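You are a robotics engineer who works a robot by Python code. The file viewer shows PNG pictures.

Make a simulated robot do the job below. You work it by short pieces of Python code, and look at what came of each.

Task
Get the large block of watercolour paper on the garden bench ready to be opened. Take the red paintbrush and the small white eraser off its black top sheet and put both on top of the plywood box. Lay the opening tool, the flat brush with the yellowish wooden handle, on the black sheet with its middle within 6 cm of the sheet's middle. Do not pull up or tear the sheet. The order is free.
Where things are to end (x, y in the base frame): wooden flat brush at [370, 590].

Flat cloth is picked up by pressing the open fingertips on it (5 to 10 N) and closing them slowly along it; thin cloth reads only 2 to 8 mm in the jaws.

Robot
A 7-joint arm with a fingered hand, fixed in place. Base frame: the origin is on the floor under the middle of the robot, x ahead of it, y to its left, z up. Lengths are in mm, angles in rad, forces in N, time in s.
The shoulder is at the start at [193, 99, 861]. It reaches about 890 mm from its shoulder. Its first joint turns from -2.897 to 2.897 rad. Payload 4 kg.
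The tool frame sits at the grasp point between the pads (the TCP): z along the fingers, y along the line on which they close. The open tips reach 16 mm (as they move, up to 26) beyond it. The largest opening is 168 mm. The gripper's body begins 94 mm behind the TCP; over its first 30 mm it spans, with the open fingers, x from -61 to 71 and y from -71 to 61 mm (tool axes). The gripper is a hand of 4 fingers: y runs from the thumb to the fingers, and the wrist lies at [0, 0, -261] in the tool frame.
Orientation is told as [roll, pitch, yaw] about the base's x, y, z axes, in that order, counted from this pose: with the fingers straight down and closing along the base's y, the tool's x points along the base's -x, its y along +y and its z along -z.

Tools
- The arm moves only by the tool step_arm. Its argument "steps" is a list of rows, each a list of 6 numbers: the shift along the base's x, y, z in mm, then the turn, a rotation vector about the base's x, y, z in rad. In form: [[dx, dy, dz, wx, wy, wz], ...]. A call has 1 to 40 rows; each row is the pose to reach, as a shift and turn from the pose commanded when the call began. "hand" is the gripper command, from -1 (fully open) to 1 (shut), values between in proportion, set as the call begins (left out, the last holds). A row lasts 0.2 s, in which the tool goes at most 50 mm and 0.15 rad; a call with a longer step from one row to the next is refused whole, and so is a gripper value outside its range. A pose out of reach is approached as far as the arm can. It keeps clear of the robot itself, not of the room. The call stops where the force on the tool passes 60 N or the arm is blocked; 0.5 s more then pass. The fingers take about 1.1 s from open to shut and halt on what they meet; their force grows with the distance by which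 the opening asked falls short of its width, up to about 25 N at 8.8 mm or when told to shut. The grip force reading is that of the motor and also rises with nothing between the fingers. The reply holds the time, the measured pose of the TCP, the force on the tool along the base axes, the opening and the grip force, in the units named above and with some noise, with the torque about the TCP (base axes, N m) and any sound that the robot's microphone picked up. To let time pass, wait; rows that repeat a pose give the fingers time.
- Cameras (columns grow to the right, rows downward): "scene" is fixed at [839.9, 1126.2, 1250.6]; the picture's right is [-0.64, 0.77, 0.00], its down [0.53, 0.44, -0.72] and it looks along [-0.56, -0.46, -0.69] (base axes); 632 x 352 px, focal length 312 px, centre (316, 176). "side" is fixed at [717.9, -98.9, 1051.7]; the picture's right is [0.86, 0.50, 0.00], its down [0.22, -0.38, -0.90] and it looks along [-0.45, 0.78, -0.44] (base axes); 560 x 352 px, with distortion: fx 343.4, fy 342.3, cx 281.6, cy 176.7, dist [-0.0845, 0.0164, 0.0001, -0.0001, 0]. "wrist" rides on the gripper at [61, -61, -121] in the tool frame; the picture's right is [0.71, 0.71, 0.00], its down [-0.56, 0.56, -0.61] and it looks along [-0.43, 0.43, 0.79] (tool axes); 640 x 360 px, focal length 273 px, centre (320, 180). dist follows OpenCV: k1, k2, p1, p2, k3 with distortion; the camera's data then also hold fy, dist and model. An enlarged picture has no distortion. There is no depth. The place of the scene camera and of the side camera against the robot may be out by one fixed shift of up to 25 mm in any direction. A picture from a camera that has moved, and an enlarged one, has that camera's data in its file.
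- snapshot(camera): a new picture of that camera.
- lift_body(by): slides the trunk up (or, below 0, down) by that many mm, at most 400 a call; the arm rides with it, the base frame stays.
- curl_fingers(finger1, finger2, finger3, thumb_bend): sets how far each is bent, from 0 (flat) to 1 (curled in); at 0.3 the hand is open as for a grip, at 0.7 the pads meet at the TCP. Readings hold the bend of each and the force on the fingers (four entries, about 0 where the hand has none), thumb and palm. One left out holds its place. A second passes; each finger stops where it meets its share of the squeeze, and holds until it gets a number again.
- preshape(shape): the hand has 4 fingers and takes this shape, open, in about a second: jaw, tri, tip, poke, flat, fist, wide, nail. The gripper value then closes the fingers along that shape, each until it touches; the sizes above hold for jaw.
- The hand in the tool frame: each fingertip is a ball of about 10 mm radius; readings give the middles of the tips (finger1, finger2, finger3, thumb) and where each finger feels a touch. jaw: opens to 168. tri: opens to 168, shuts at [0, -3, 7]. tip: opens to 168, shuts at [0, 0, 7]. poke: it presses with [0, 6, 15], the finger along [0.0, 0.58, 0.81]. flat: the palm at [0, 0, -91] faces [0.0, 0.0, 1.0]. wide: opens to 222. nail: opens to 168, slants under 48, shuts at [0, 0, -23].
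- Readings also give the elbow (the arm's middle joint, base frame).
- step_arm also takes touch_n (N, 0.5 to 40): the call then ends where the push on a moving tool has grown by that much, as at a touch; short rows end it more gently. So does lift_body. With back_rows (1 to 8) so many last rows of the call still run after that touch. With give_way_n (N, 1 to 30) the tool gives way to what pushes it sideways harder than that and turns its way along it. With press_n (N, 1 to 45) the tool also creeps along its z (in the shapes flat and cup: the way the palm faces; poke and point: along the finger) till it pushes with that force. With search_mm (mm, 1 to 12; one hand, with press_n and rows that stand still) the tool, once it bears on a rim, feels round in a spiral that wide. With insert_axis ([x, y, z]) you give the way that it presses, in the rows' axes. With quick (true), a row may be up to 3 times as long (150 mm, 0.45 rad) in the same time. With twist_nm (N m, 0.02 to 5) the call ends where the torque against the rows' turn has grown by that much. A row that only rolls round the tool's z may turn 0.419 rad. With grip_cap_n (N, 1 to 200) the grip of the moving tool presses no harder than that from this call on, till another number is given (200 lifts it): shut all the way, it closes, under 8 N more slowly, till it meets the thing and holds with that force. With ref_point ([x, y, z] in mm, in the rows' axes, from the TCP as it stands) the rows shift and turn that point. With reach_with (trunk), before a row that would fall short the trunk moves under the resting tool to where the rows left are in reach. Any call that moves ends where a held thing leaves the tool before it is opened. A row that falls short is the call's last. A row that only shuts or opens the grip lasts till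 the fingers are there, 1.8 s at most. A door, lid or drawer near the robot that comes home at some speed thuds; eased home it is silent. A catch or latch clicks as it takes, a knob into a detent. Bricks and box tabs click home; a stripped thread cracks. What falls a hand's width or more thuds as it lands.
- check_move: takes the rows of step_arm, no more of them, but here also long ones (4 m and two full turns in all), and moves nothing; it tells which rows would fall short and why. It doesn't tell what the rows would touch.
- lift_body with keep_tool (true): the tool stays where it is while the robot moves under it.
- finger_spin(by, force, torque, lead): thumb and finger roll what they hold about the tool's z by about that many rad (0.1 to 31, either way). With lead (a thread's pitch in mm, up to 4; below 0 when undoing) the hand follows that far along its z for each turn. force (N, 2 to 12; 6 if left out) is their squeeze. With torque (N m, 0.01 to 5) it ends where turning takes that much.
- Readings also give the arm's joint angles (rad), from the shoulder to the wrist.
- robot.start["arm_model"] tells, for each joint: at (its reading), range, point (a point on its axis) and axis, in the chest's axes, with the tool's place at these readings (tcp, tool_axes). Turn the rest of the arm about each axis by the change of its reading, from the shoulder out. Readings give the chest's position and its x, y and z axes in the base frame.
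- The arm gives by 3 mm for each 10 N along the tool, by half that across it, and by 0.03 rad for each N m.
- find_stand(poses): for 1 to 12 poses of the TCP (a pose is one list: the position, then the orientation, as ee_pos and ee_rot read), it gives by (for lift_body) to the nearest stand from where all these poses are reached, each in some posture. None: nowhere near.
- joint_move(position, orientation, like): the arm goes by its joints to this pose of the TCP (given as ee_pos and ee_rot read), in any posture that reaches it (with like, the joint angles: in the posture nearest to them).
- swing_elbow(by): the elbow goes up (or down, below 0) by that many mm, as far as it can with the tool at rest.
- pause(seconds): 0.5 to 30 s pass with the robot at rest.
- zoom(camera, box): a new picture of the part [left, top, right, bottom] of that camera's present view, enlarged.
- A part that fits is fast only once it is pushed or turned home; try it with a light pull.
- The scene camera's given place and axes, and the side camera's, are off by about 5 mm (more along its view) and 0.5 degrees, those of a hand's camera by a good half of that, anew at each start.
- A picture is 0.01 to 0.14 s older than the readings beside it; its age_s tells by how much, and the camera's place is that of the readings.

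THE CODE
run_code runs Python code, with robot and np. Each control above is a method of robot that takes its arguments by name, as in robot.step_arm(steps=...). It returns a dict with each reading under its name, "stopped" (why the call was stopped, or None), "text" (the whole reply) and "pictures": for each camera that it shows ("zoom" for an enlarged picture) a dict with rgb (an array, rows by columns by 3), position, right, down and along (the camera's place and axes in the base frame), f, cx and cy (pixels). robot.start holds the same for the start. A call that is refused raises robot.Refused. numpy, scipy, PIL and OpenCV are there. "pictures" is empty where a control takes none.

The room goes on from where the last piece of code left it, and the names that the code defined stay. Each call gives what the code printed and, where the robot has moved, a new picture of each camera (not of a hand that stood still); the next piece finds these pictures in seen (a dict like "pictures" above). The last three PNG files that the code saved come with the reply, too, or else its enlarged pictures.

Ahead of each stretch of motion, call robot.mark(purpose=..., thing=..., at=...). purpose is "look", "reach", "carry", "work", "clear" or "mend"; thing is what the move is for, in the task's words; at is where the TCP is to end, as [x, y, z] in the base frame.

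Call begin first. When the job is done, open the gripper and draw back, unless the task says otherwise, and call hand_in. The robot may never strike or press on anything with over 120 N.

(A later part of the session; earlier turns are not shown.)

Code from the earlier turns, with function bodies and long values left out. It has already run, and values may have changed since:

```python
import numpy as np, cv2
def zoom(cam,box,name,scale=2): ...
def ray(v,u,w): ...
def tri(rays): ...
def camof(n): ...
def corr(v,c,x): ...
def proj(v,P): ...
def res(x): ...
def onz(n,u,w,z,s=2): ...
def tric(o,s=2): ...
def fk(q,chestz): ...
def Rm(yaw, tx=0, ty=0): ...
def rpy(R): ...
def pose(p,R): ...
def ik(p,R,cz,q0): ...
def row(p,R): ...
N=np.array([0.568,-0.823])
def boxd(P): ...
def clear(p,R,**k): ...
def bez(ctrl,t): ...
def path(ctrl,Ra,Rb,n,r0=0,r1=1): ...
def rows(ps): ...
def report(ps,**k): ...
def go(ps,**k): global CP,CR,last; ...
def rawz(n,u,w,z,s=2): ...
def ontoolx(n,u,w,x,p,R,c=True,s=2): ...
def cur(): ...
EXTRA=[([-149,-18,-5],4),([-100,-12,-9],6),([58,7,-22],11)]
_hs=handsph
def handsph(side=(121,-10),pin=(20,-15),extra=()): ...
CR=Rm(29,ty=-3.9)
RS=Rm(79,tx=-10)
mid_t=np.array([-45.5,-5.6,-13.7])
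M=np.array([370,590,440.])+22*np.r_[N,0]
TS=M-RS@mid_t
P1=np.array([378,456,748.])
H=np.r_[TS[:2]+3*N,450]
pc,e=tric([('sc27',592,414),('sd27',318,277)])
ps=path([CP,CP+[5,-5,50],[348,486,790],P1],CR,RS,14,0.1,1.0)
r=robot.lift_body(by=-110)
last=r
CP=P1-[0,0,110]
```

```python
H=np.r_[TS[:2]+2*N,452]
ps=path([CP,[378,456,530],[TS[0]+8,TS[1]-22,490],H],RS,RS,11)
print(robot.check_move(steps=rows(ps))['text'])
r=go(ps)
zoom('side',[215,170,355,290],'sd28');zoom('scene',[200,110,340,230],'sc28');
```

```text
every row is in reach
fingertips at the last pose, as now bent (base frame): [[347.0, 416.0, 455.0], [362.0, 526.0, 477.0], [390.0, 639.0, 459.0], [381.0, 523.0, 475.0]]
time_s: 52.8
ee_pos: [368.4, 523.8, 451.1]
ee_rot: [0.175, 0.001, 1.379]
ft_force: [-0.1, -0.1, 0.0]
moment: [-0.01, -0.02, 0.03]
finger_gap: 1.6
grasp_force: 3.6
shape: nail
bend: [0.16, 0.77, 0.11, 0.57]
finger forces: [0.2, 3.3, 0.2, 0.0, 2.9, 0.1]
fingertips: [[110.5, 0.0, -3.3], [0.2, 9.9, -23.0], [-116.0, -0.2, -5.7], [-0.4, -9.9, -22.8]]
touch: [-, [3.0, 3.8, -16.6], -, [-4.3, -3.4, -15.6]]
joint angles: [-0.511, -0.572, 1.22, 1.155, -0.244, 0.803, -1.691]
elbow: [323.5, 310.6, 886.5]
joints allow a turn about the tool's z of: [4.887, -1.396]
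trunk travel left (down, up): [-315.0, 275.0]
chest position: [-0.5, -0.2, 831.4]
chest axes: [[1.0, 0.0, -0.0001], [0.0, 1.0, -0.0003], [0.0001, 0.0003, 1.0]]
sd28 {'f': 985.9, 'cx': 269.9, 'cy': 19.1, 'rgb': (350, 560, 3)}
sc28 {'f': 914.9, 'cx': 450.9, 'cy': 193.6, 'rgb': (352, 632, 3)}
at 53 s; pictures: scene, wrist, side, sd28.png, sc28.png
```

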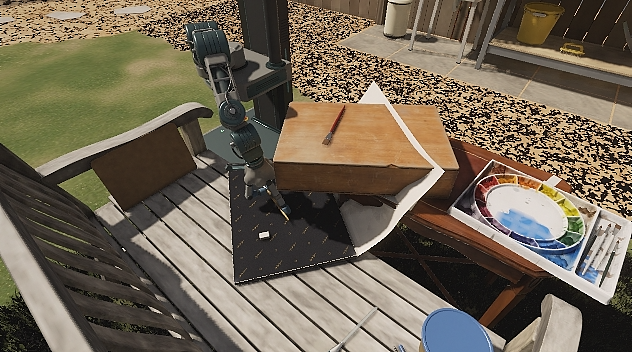

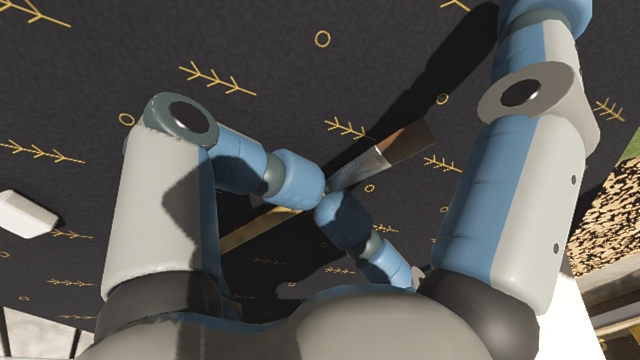

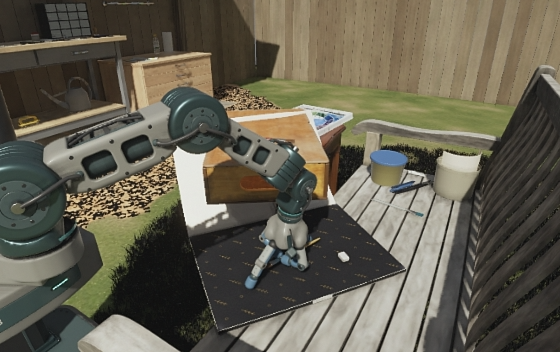

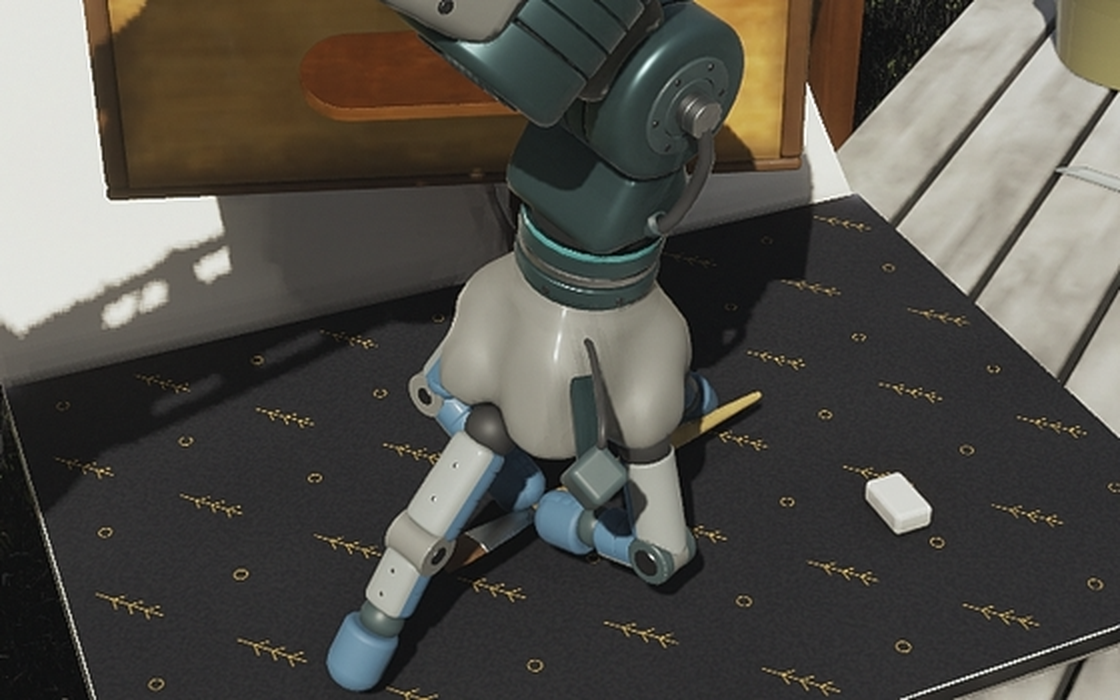

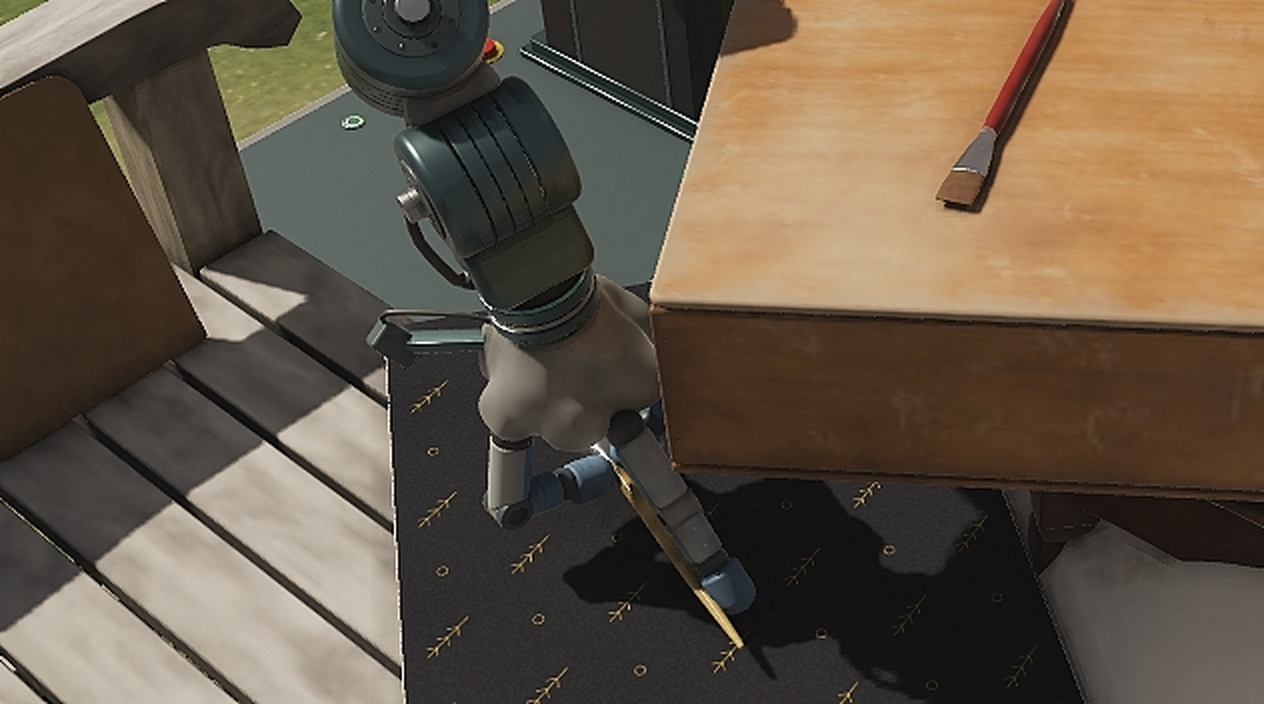

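```python
r=robot.curl_fingers(finger1=0,finger3=0);print(r['bend'],r['finger forces'])
T2=TS+[-1.5,3,0]
ps=[(np.r_[H[:2]+(T2[:2]-H[:2])*f,z],RS) for z,f in((449,.2),(445,.5),(442,.8),(439,1),(437,1),(435.5,1),(434,1),(432.5,1),(431,1),(429.5,1),(428,1),(426.5,1),(425,1),(423.5,1))]
r=go(ps,touch_n=4)
zoom('side',[235,215,345,300],'sd29');
```

```text
[0.1, 0.77, 0.1, 0.57] [0.0, 3.1, 0.2, 0.0, 2.9, 0.1]
time_s: 55.8
ee_pos: [366.3, 529.6, 436.1]
ee_rot: [0.173, -0.012, 1.382]
ft_force: [-0.1, -0.3, 1.5]
moment: [0.2, -0.04, -0.03]
finger_gap: 106.8
grasp_force: 3.0
shape: fingers
bend: [0.08, 0.77, 0.09, 0.57]
finger forces: [0.1, 3.0, 0.0, 0.1, 2.8, 0.1]
fingertips: [[120.1, 0.2, -9.5], [0.2, 9.9, -23.0], [-118.8, -0.9, -8.7], [-0.4, -9.9, -22.8]]
touch: [-, [3.8, 4.4, -17.1], -, [-3.9, -4.4, -16.0]]
joint angles: [-0.525, -0.567, 1.26, 1.133, -0.239, 0.771, -1.695]
elbow: [322.4, 316.9, 875.9]
joints allow a turn about the tool's z of: [4.887, -1.396]
trunk travel left (down, up): [-316.0, 274.0]
chest position: [-0.6, -0.4, 831.4]
chest axes: [[1.0, 0.0, 0.0], [0.0, 1.0, -0.0001], [0.0, 0.0001, 1.0]]
stopped in row 8: the force on the tool changed by as much as was asked; the commanded pose now lies on the row's line, as far along as the tool got
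sd29 {'f': 1381.9, 'cx': 245.4, 'cy': -154.7, 'rgb': (350, 560, 3)}
at 56 s; pictures: scene, wrist, side, sd29.png
```

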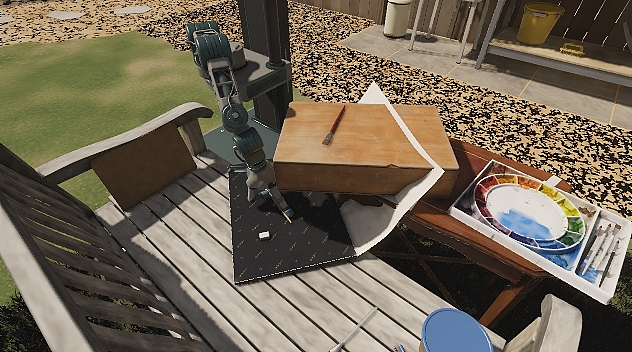

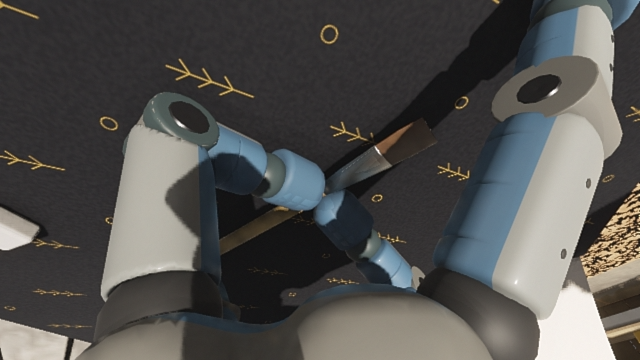

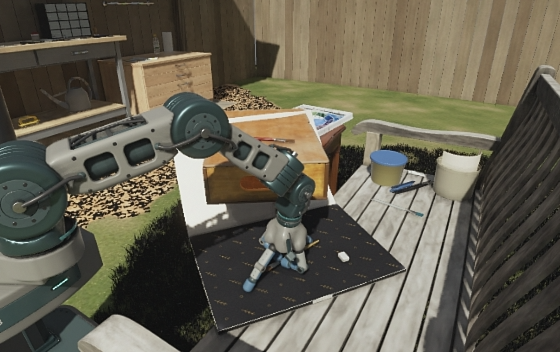

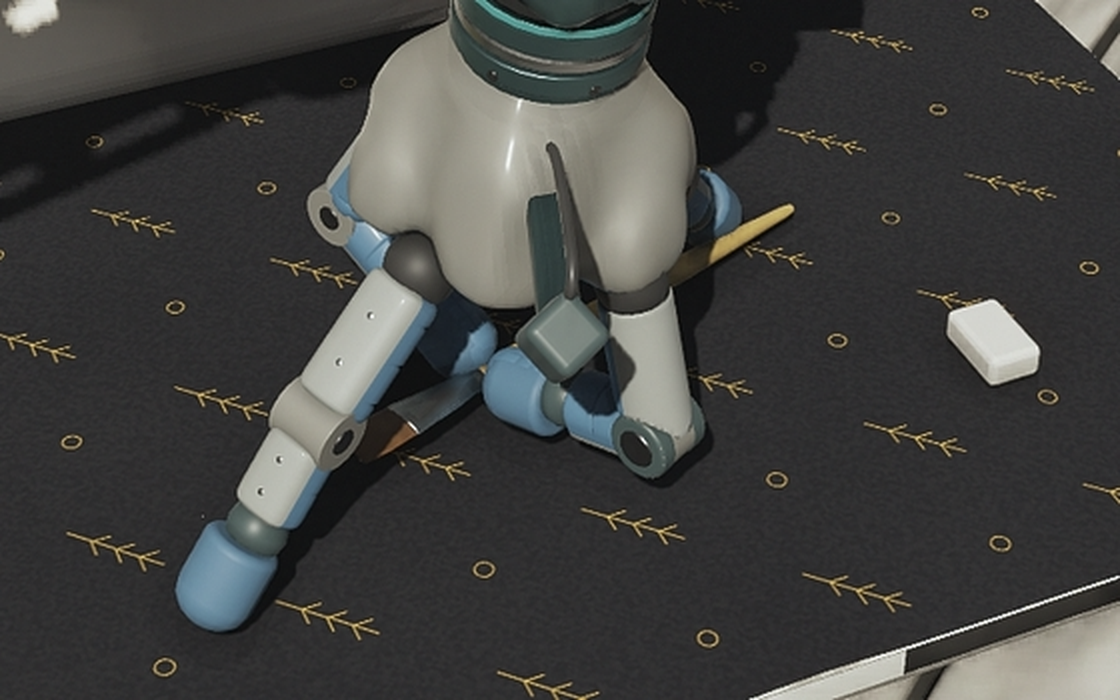

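```python
CP=np.array([T2[0],T2[1],435.5]);CR=RS
r=go([(np.r_[T2[:2],z],RS) for z in(434.5,433.5,432.5,431.5,430.5,429.5,428.5,427.5,426.5)],touch_n=5)
robot.mark(purpose='clear',thing='wooden flat brush',at=[385,520,480])
r=robot.step_arm(steps=[[0,0,0,0,0,0]]*2,hand=0.68,grip_cap_n=200);print(r['text']);last=r
zoom('side',[235,215,345,300],'sd30');zoom('scene',[220,160,320,240],'sc30');
```

```text
time_s: 57.4
ee_pos: [366.3, 530.1, 435.1]
ee_rot: [0.178, -0.018, 1.382]
ft_force: [0.1, -1.0, 2.6]
moment: [0.26, -0.03, 0.01]
finger_gap: 106.6
grasp_force: 3.1
shape: fingers
bend: [0.08, 0.77, 0.09, 0.57]
finger forces: [0.0, 2.9, 0.1, 0.1, 2.9, 0.1]
fingertips: [[120.8, -0.8, -10.1], [0.2, 9.9, -23.0], [-118.8, -0.9, -8.7], [-0.4, -9.9, -22.8]]
touch: [-, [2.6, 2.9, -16.6], -, [-3.9, -3.4, -16.5]]
joint angles: [-0.525, -0.564, 1.264, 1.129, -0.246, 0.77, -1.696]
elbow: [327.4, 314.9, 876.1]
joints allow a turn about the tool's z of: [4.887, -1.396]
trunk travel left (down, up): [-316.0, 274.0]
chest position: [-0.7, -0.5, 831.3]
chest axes: [[1.0, 0.0, 0.0001], [0.0, 1.0, 0.0], [-0.0001, 0.0, 1.0]]
stopped in row 6: the force on the tool changed by as much as was asked; the commanded pose now lies on the row's line, as far along as the tool got
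time_s: 58.3
ee_pos: [365.7, 530.2, 434.4]
ee_rot: [0.176, -0.006, 1.383]
ft_force: [0.2, 0.2, -0.2]
mean force: [0.04, -0.39, 0.52]
moment: [0.02, 0.0, 0.02]
finger_gap: 27.3
grasp_force: 0.1
shape: nail
bend: [0.04, 0.71, 0.04, 0.47]
finger forces: [0.0, 0.0, 0.0, 0.0, 0.0, 0.0]
fingertips: [[123.8, 0.1, -12.2], [-0.2, 22.9, -23.0], [-123.4, -0.3, -12.6], [0.3, -22.8, -23.8]]
joint angles: [-0.532, -0.557, 1.271, 1.117, -0.243, 0.787, -1.695]
elbow: [323.0, 316.5, 877.1]
joints allow a turn about the tool's z of: [4.887, -1.396]
trunk travel left (down, up): [-316.0, 274.0]
chest position: [-0.6, -0.3, 831.4]
chest axes: [[1.0, 0.0, 0.0], [0.0, 1.0, -0.0002], [0.0, 0.0002, 1.0]]
sd30 {'f': 1381.9, 'cx': 245.4, 'cy': -154.7, 'rgb': (350, 560, 3)}
sc30 {'f': 1372.3, 'cx': 518.4, 'cy': 70.4, 'rgb': (352, 632, 3)}
at 58 s; pictures: scene, wrist, side, sd30.png, sc30.png
```

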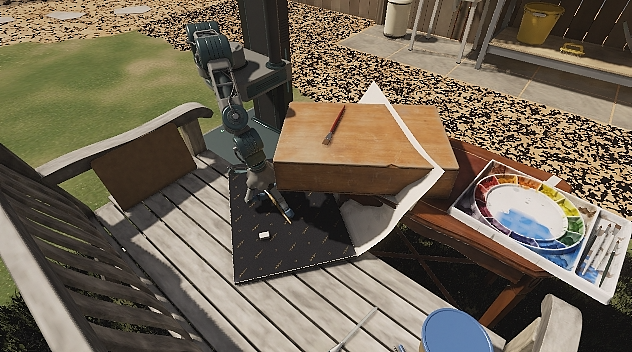

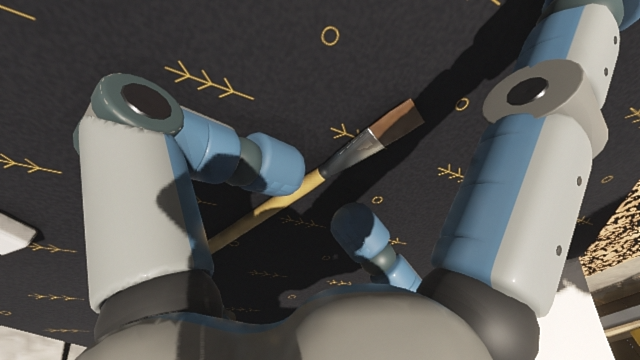

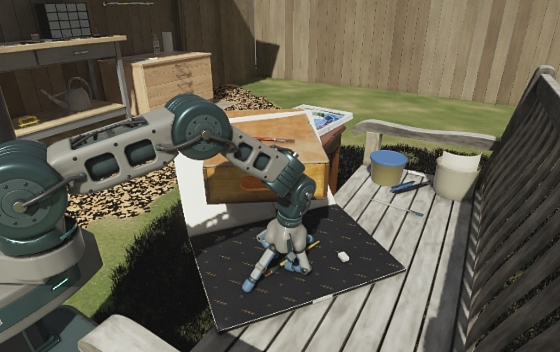

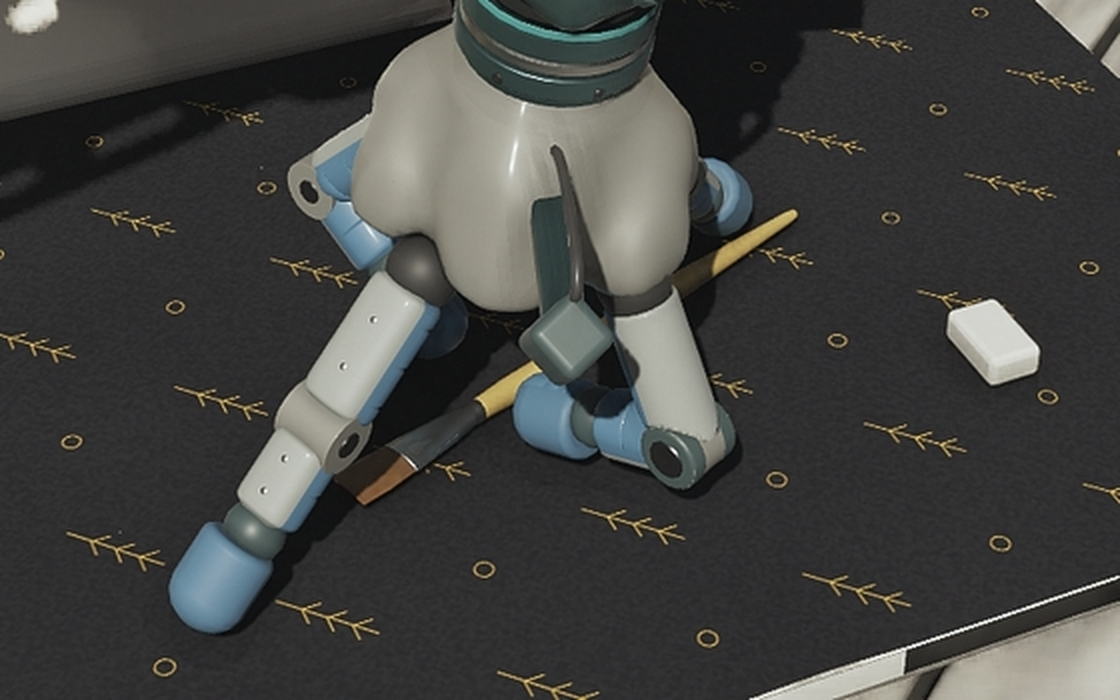

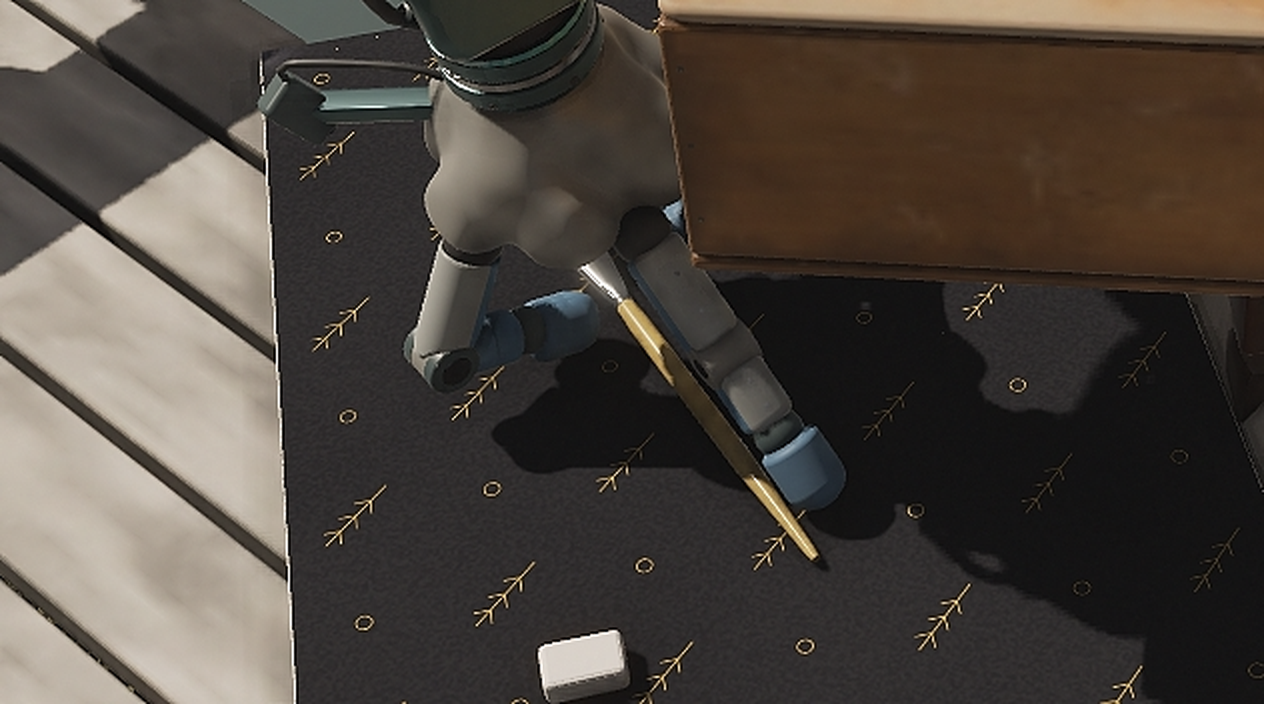

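```python
wt,e=tric([('sc30',816,557),('sd30',795,214)]);we=onz('sd30',349,492,437.5);print('tip',wt.round(1),e,'end',we.round(1),'middle',((wt+we)/2).round(1),np.linalg.norm(wt-we))
zoom('scene',[246,225,282,245],'sc31');zoom('side',[326,246,362,268],'sd31')
er,e=tric([('sc30',582,655),('sd30',993,333)]);print('eraser top',er.round(1),e)
EC=np.array([er[0]+3,er[1]+1.5,435.])
RE=Rm(55,ty=-22);print(RE.round(2))
TE=EC+[0,0,11.5]-RE@np.array([0,0,6.]);print(TE)
def hs2(f1=(123,-12),pin=(35,6)):
    S=[([0,0,-115],60),([0,0,-140],45),([0,0,-170],36),([0,0,-205],46),([0,0,-235],48),([0,0,-261],52),([64,-64,-128],24)]
    for a in np.linspace(0,1,5):
        S.append(([-(45+a*78),0,-100+a*88],15));S.append(([45+a*(f1[0]-45),0,-100+a*(f1[1]+100)],15))
    for s in(1,-1):S+=[([0,s*68,-50],16),([0,s*pin[0],pin[1]],12)]
    return np.array([s[0] for s in S],float),np.array([s[1] for s in S],float)
def clear2(p,R,q0,cz=831.4,**k):
    c,rr=hs2(**k);P=p+c@R.T;d=boxd(P)-rr;i=d.argmin()
    q,e=ik(p,R,cz,q0);pts=fk(q,cz)[2];A=np.array([pts[3]+(pts[4]-pts[3])*a for a in np.linspace(0,1,5)])
    return round(d[i]),c[i].round().tolist(),'arm',round((boxd(A)-50).min()),'low',round((P[:,2]-rr).min()),'ikerr',round(e,1)
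CP=np.array([T2[0],T2[1],434.0]);CR=RS
q0=np.array(last['joint angles'])
W1=np.array([462,556,512.])
ps=path([CP,CP+[6,-10,55],[410,510,515],W1],CR,RE,11,0.25,1)
for p,R in ps:print(p.round(),clear2(p,R,q0,pin=(23,-23)))
print(robot.check_move(steps=rows(ps))['text'])
ps2=path([W1,[495,600,505],TE+[3,-4,50],TE+[0,0,18]],RE,RE,8)
for p,R in ps2+[(TE,RE)]:print(p.round(),clear2(p,R,q0,f1=(70,-50)))
print(robot.check_move(steps=rows(ps+ps2+[(TE,RE),(TE-[0,0,5],RE)]))['text'])
```

```text
tip [413.1 671.6 440.5] [0.4, 0.4] end [350.6 473.3 437.5] middle [381.8 572.4 439. ] 207.95344354345383
sc31 {'f': 4990.1, 'cx': 1148.0, 'cy': -768.0, 'rgb': (352, 632, 3)}
sd31 {'f': 5015.3, 'cx': -639.6, 'cy': -1011.3, 'rgb': (350, 560, 3)}
eraser top [499.9 639.7 445. ] [0.6, 0.6]
[[-0.53 -0.82  0.21]
 [-0.76  0.57  0.31]
 [-0.37  0.   -0.93]]
[501.64522671 639.33667066 452.06310313]
[365. 531. 440.] (26, [0.0, 0.0, -115.0], 'arm', 87, 'low', 436, 'ikerr', np.float64(0.0))
[368. 529. 451.] (24, [0.0, 0.0, -115.0], 'arm', 93, 'low', 447, 'ikerr', np.float64(0.0))
[373. 525. 466.] (25, [0.0, 0.0, -115.0], 'arm', 105, 'low', 463, 'ikerr', np.float64(0.0))
[382. 523. 481.] (31, [0.0, 0.0, -115.0], 'arm', 119, 'low', 472, 'ikerr', np.float64(0.0))
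[394. 523. 493.] (39, [0.0, 0.0, -115.0], 'arm', 132, 'low', 478, 'ikerr', np.float64(0.0))
[408. 525. 502.] (41, [0.0, 68.0, -50.0], 'arm', 141, 'low', 480, 'ikerr', np.float64(0.0))
[424. 530. 508.] (40, [0.0, 68.0, -50.0], 'arm', 144, 'low', 479, 'ikerr', np.float64(0.0))
[438. 538. 511.] (39, [0.0, 68.0, -50.0], 'arm', 143, 'low', 474, 'ikerr', np.float64(0.0))
[451. 547. 512.] (39, [0.0, 68.0, -50.0], 'arm', 137, 'low', 469, 'ikerr', np.float64(0.0))
[458. 553. 512.] (38, [0.0, 68.0, -50.0], 'arm', 132, 'low', 464, 'ikerr', np.float64(0.0))
[462. 556. 512.] (38, [0.0, 68.0, -50.0], 'arm', 129, 'low', 462, 'ikerr', np.float64(0.0))
every row is in reach
fingertips at the last pose, as now bent (base frame): [[394.0, 456.0, 479.0], [438.0, 560.0, 535.0], [525.0, 645.0, 572.0], [476.0, 534.0, 536.0]]
[466. 561. 511.] (37, [0.0, 68.0, -50.0], 'arm', 126, 'low', 494, 'ikerr', np.float64(0.0))
[473. 572. 510.] (35, [0.0, 68.0, -50.0], 'arm', 121, 'low', 492, 'ikerr', np.float64(0.0))
[483. 588. 507.] (34, [0.0, 68.0, -50.0], 'arm', 113, 'low', 489, 'ikerr', np.float64(0.0))
[492. 605. 503.] (25, [0.0, 0.0, -115.0], 'arm', 102, 'low', 485, 'ikerr', np.float64(0.0))
[499. 622. 496.] (15, [0.0, 0.0, -115.0], 'arm', 89, 'low', 479, 'ikerr', np.float64(0.0))
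[502. 634. 486.] (8, [0.0, 0.0, -115.0], 'arm', 76, 'low', 468, 'ikerr', np.float64(0.0))
[502. 638. 475.] (6, [0.0, 0.0, -115.0], 'arm', 68, 'low', 458, 'ikerr', np.float64(0.0))
[502. 639. 470.] (6, [0.0, 0.0, -115.0], 'arm', 65, 'low', 452, 'ikerr', np.float64(0.0))
[502. 639. 452.] (14, [0.0, 0.0, -115.0], 'arm', 59, 'low', 434, 'ikerr', np.float64(0.0))
every row is in reach
fingertips at the last pose, as now bent (base frame): [[434.0, 539.0, 414.0], [478.0, 643.0, 470.0], [565.0, 728.0, 507.0], [516.0, 617.0, 471.0]]
at 58 s; pictures: scene, wrist, side, sc31.png, sd31.png
```

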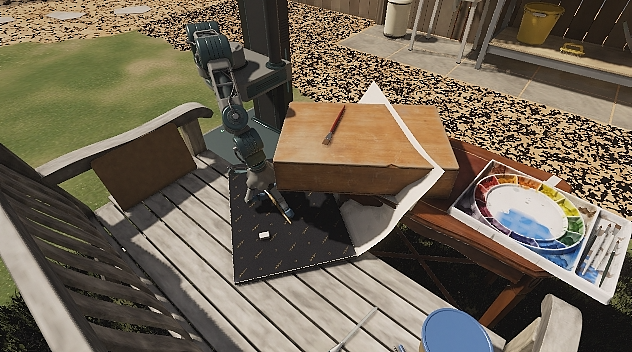

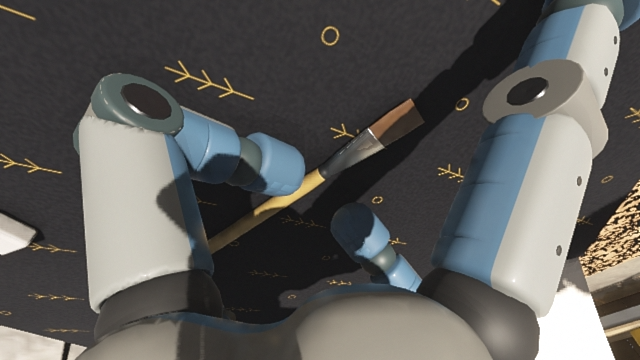

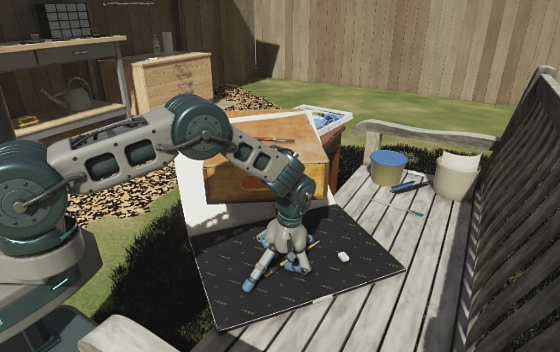

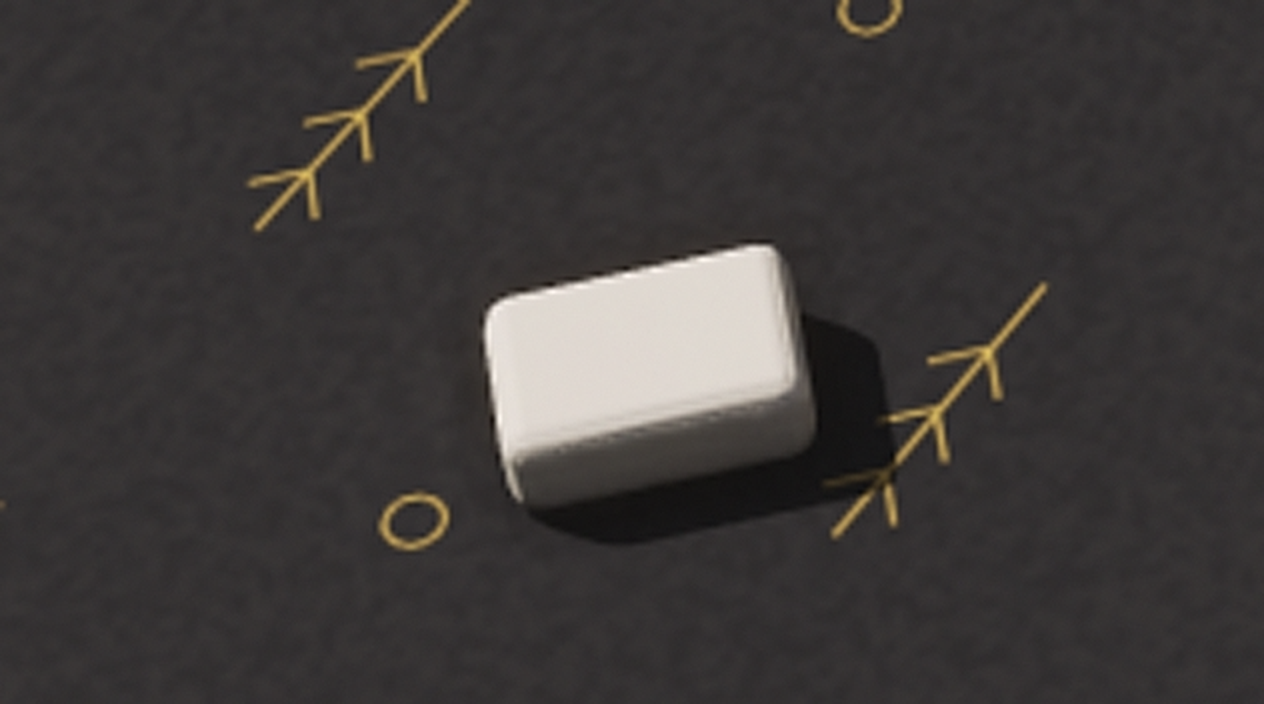

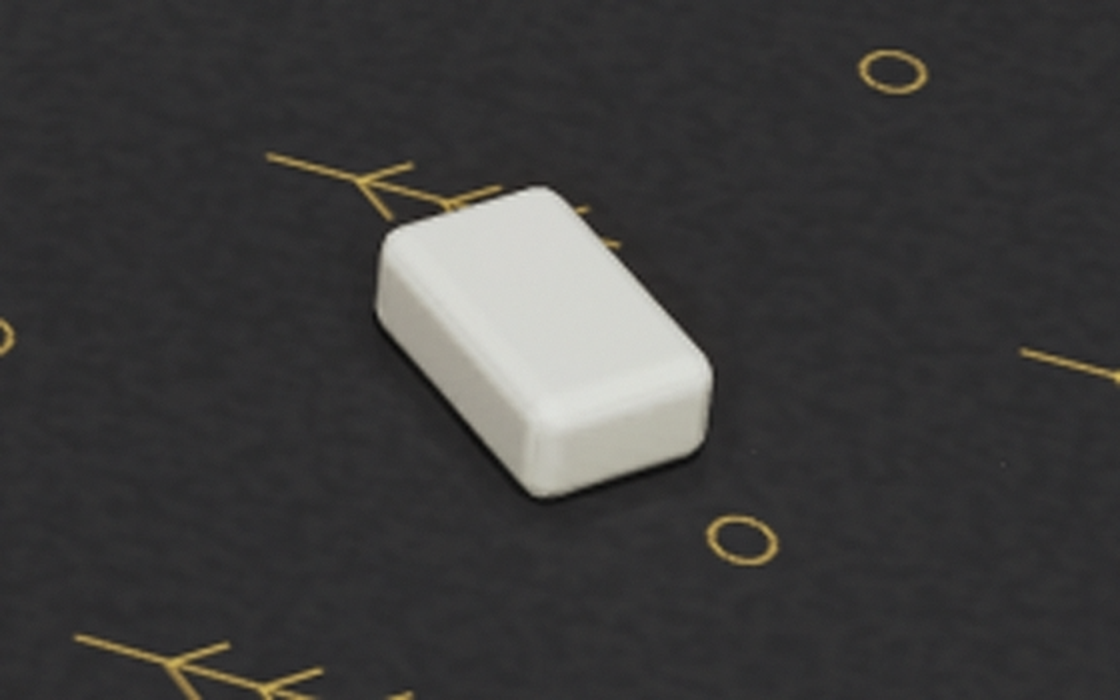

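```python
RE=Rm(60,ty=-24,tx=-1.5)
TE=EC+[0,0,11.7]-RE@np.array([0,0,6.]);print(TE,RE.round(2))
W1=np.array([466,560,516.])
ps2=path([W1,[482,592,500],TE+[-7,-16,26],TE+[-2,-4,12]],RE,RE,7)
for p,R in ps2+[(TE,RE)]:print(p.round(),clear2(p,R,q0,f1=(70,-50)))
ps=path([CP,CP+[6,-10,58],[412,512,520],W1],CR,RE,10,0.25,1)
print([clear2(p,R,q0,pin=(23,-23))[0] for p,R in ps])
robot.mark(purpose='reach',thing='white eraser',at=TE.round().tolist())
r=go(ps)
r=robot.curl_fingers(finger1=1.0,finger2=0.58,thumb_bend=0.58);print(r['text']);last=r
zoom('side',[250,170,400,290],'sd32');
```

```text
[501.83846979 638.99262211 452.17939445] [[-0.47 -0.87  0.18]
 [-0.79  0.5   0.36]
 [-0.41  0.03 -0.91]]
[469. 566. 513.] (37, [0.0, 68.0, -50.0], 'arm', 141, 'low', 495, 'ikerr', np.float64(0.0))
[474. 577. 507.] (38, [0.0, 68.0, -50.0], 'arm', 133, 'low', 489, 'ikerr', np.float64(0.0))
[482. 593. 497.] (37, [0.0, 0.0, -115.0], 'arm', 120, 'low', 479, 'ikerr', np.float64(0.0))
[489. 609. 486.] (28, [0.0, 0.0, -115.0], 'arm', 106, 'low', 468, 'ikerr', np.float64(0.0))
[495. 623. 476.] (21, [0.0, 0.0, -115.0], 'arm', 95, 'low', 458, 'ikerr', np.float64(0.0))
[498. 631. 468.] (19, [0.0, 0.0, -115.0], 'arm', 87, 'low', 450, 'ikerr', np.float64(0.0))
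[500. 635. 464.] (18, [0.0, 0.0, -115.0], 'arm', 84, 'low', 446, 'ikerr', np.float64(0.0))
[502. 639. 452.] (22, [0.0, 0.0, -115.0], 'arm', 79, 'low', 434, 'ikerr', np.float64(0.0))
[26, 23, 25, 35, 38, 37, 39, 38, 38, 38]
time_s: 60.8
ee_pos: [465.9, 557.5, 517.0]
ee_rot: [0.027, -0.42, 1.042]
ft_force: [-1.1, 0.7, -1.3]
moment: [0.06, 0.04, 0.0]
finger_gap: 27.2
grasp_force: 0.1
shape: nail
bend: [0.04, 0.71, 0.04, 0.47]
finger forces: [0.1, 0.1, 0.0, 0.0, 0.0, 0.0]
fingertips: [[123.8, 0.1, -12.2], [-0.2, 22.9, -23.0], [-123.4, -0.3, -12.6], [0.3, -22.8, -23.8]]
joint angles: [-0.346, -0.766, 0.984, 1.435, 0.002, 0.3, -1.51]
elbow: [323.0, 269.7, 947.2]
joints allow a turn about the tool's z of: [4.712, -1.396]
trunk travel left (down, up): [-316.0, 274.0]
chest position: [-0.6, -0.4, 831.4]
chest axes: [[1.0, 0.0, 0.0], [0.0, 1.0, -0.0001], [0.0, 0.0001, 1.0]]
time_s: 62.1
ee_pos: [465.8, 557.5, 516.5]
ee_rot: [0.026, -0.42, 1.041]
ft_force: [-1.6, -0.2, 0.1]
mean force: [0.17, -0.02, 0.07]
moment: [-0.02, -0.04, 0.0]
finger_gap: 73.1
grasp_force: 0.1
shape: fingers
bend: [0.35, 0.73, 0.04, 0.57]
finger forces: [0.0, 0.0, 0.1, 0.1, 0.0, 0.0]
fingertips: [[81.6, 0.0, 12.6], [0.0, 16.9, -14.2], [-123.4, -0.3, -12.6], [-0.7, -29.0, 0.7]]
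joint angles: [-0.346, -0.766, 0.986, 1.436, 0.003, 0.297, -1.508]
elbow: [323.0, 269.7, 947.2]
trunk travel left (down, up): [-316.0, 274.0]
chest position: [-0.6, -0.3, 831.4]
chest axes: [[1.0, 0.0, 0.0], [0.0, 1.0, -0.0002], [0.0, 0.0002, 1.0]]
sd32 {'f': 979.5, 'cx': 153.3, 'cy': 19.3, 'rgb': (350, 560, 3)}
at 62 s; pictures: scene, wrist, side, sd32.png
```

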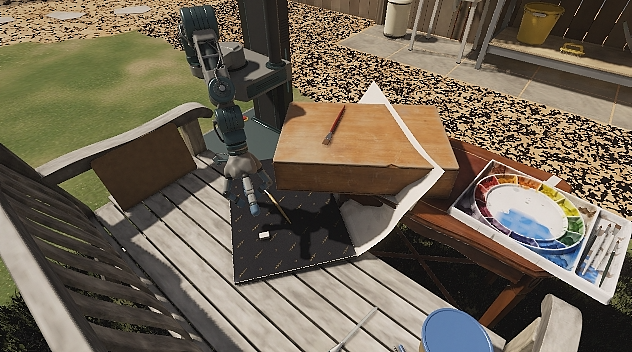

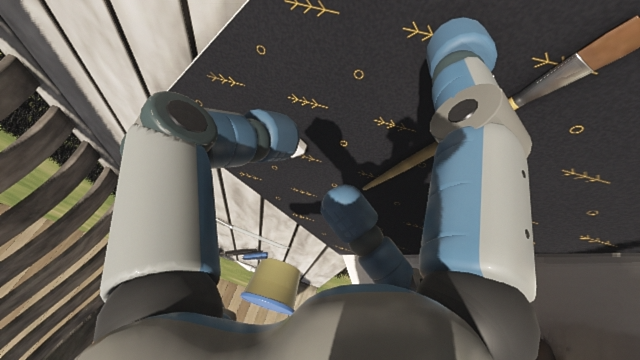

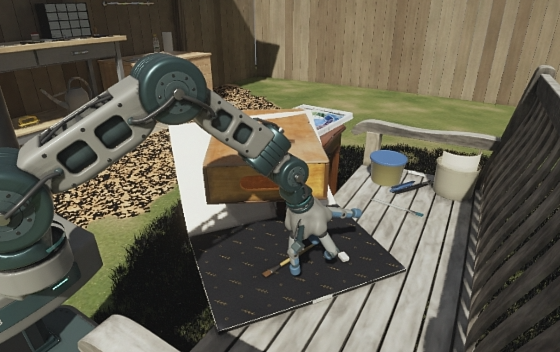

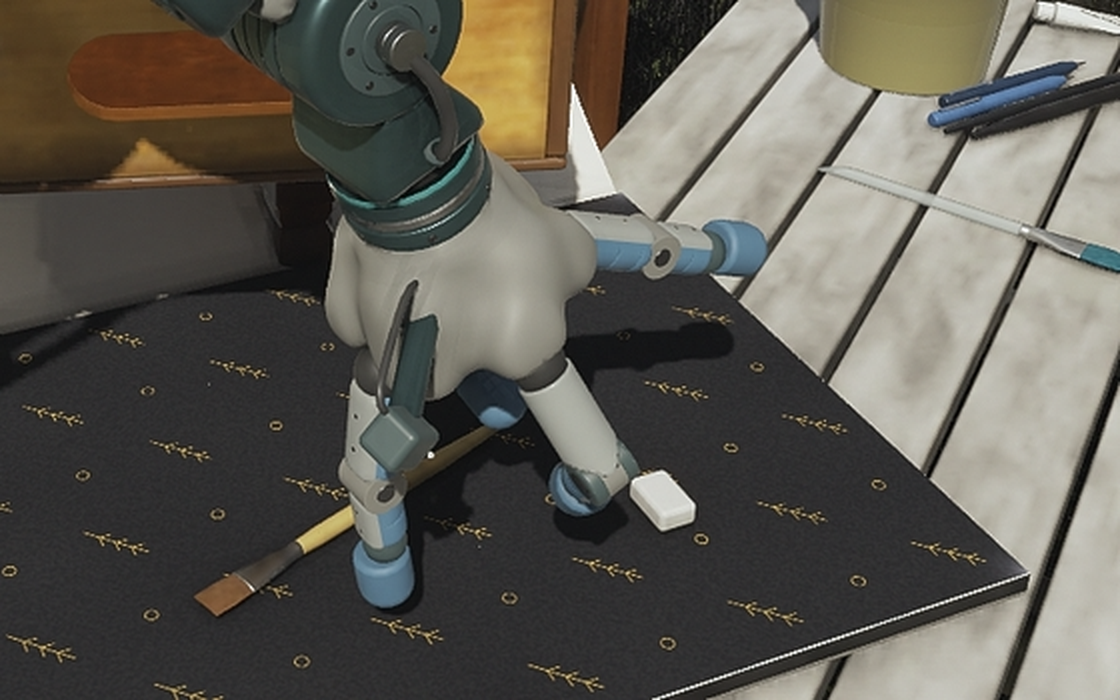

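```python
r=robot.pause(seconds=1.0);print(r['text']);last=r
zoom('side',[270,200,380,290],'sd33');
```

```text
time_s: 63.1
ee_pos: [465.8, 557.5, 516.5]
ee_rot: [0.026, -0.42, 1.041]
ft_force: [1.3, 0.8, 0.0]
mean force: [-0.03, -0.17, -0.3]
moment: [0.0, -0.03, 0.02]
finger_gap: 36.6
grasp_force: 0.1
shape: fingers
bend: [0.56, 0.65, 0.04, 0.57]
finger forces: [0.0, 0.0, 0.1, 0.0, 0.0, 0.1]
fingertips: [[34.2, 1.0, 14.1], [-0.1, 24.7, -2.2], [-123.4, -0.3, -12.6], [-0.4, -37.3, 7.0]]
joint angles: [-0.346, -0.766, 0.986, 1.436, 0.003, 0.297, -1.508]
elbow: [323.0, 269.7, 947.2]
trunk travel left (down, up): [-316.0, 274.0]
chest position: [-0.6, -0.3, 831.4]
chest axes: [[1.0, 0.0, 0.0], [0.0, 1.0, -0.0002], [0.0, 0.0002, 1.0]]
sd33 {'f': 1303.6, 'cx': 112.1, 'cy': -88.8, 'rgb': (350, 560, 3)}
at 63 s; pictures: scene, wrist, side, sd33.png
```

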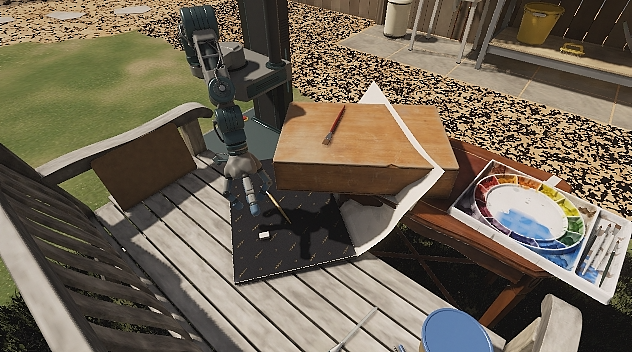

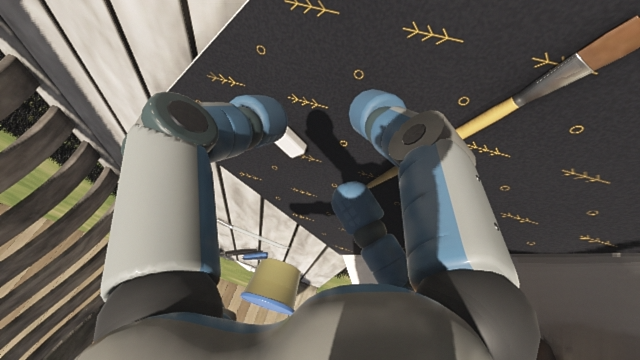

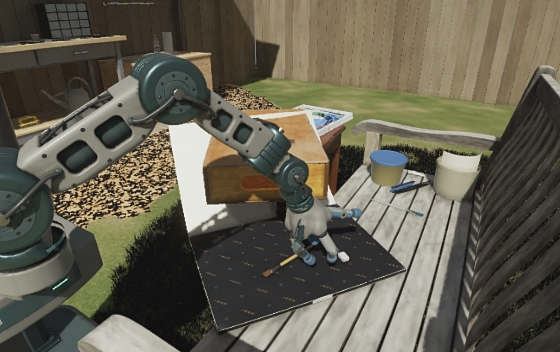

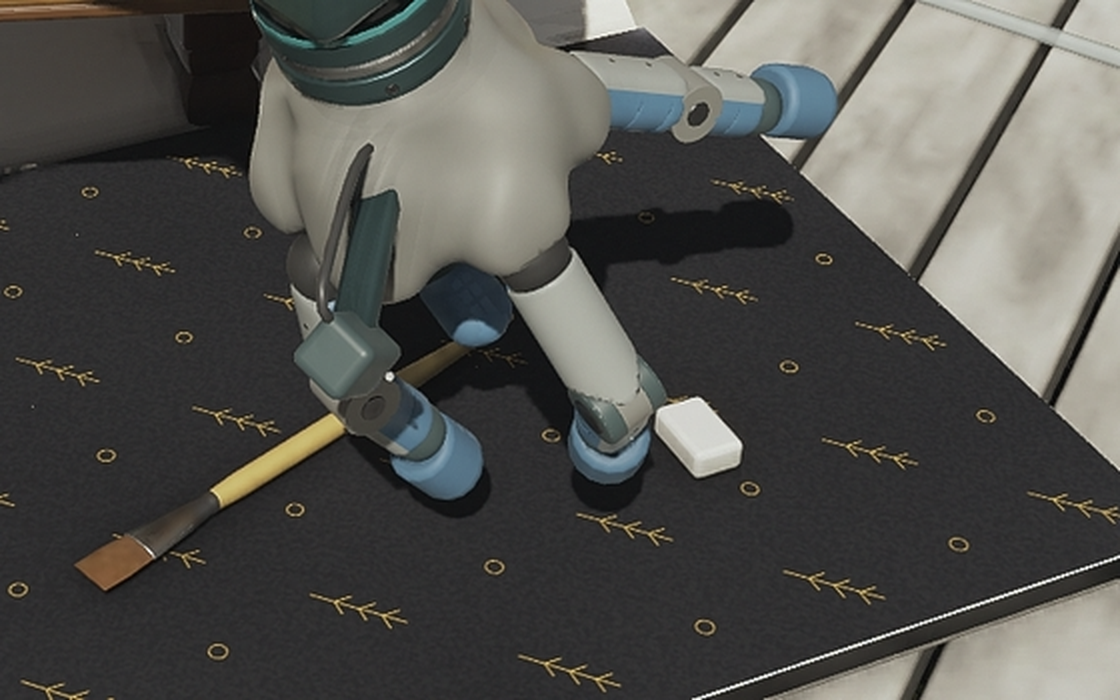

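```python
ps=path([W1,[478,586,508],[488,607,488]],RE,RE,10)
r=go(ps)
zoom('side',[280,210,380,290],'sd34');zoom('wrist',[160,40,520,280],'w34');
```

```text
time_s: 65.7
ee_pos: [488.5, 606.1, 488.5]
ee_rot: [0.026, -0.42, 1.041]
ft_force: [0.1, 0.6, -0.1]
moment: [0.0, -0.05, -0.02]
finger_gap: 40.0
grasp_force: 0.1
shape: fingers
bend: [0.9, 0.57, 0.04, 0.57]
finger forces: [0.0, 0.0, 0.0, 0.0, 0.1, 0.0]
fingertips: [[-23.0, -0.4, -27.7], [0.3, 36.0, 6.9], [-123.4, -0.3, -12.6], [-0.4, -37.3, 7.0]]
joint angles: [-0.48, -0.595, 1.194, 1.122, -0.012, 0.403, -1.536]
elbow: [330.9, 306.1, 893.7]
joints allow a turn about the tool's z of: [4.712, -1.396]
trunk travel left (down, up): [-316.0, 274.0]
chest position: [-0.6, -0.3, 831.4]
chest axes: [[1.0, 0.0, 0.0], [0.0, 1.0, -0.0003], [0.0, 0.0003, 1.0]]
sd34 {'f': 1464.1, 'cx': 70.0, 'cy': -142.8, 'rgb': (350, 560, 3)}
w34 {'f': 409.0, 'cx': 290.0, 'cy': 210.0, 'rgb': (360, 640, 3)}
at 66 s; pictures: scene, wrist, side, sd34.png, w34.png
```

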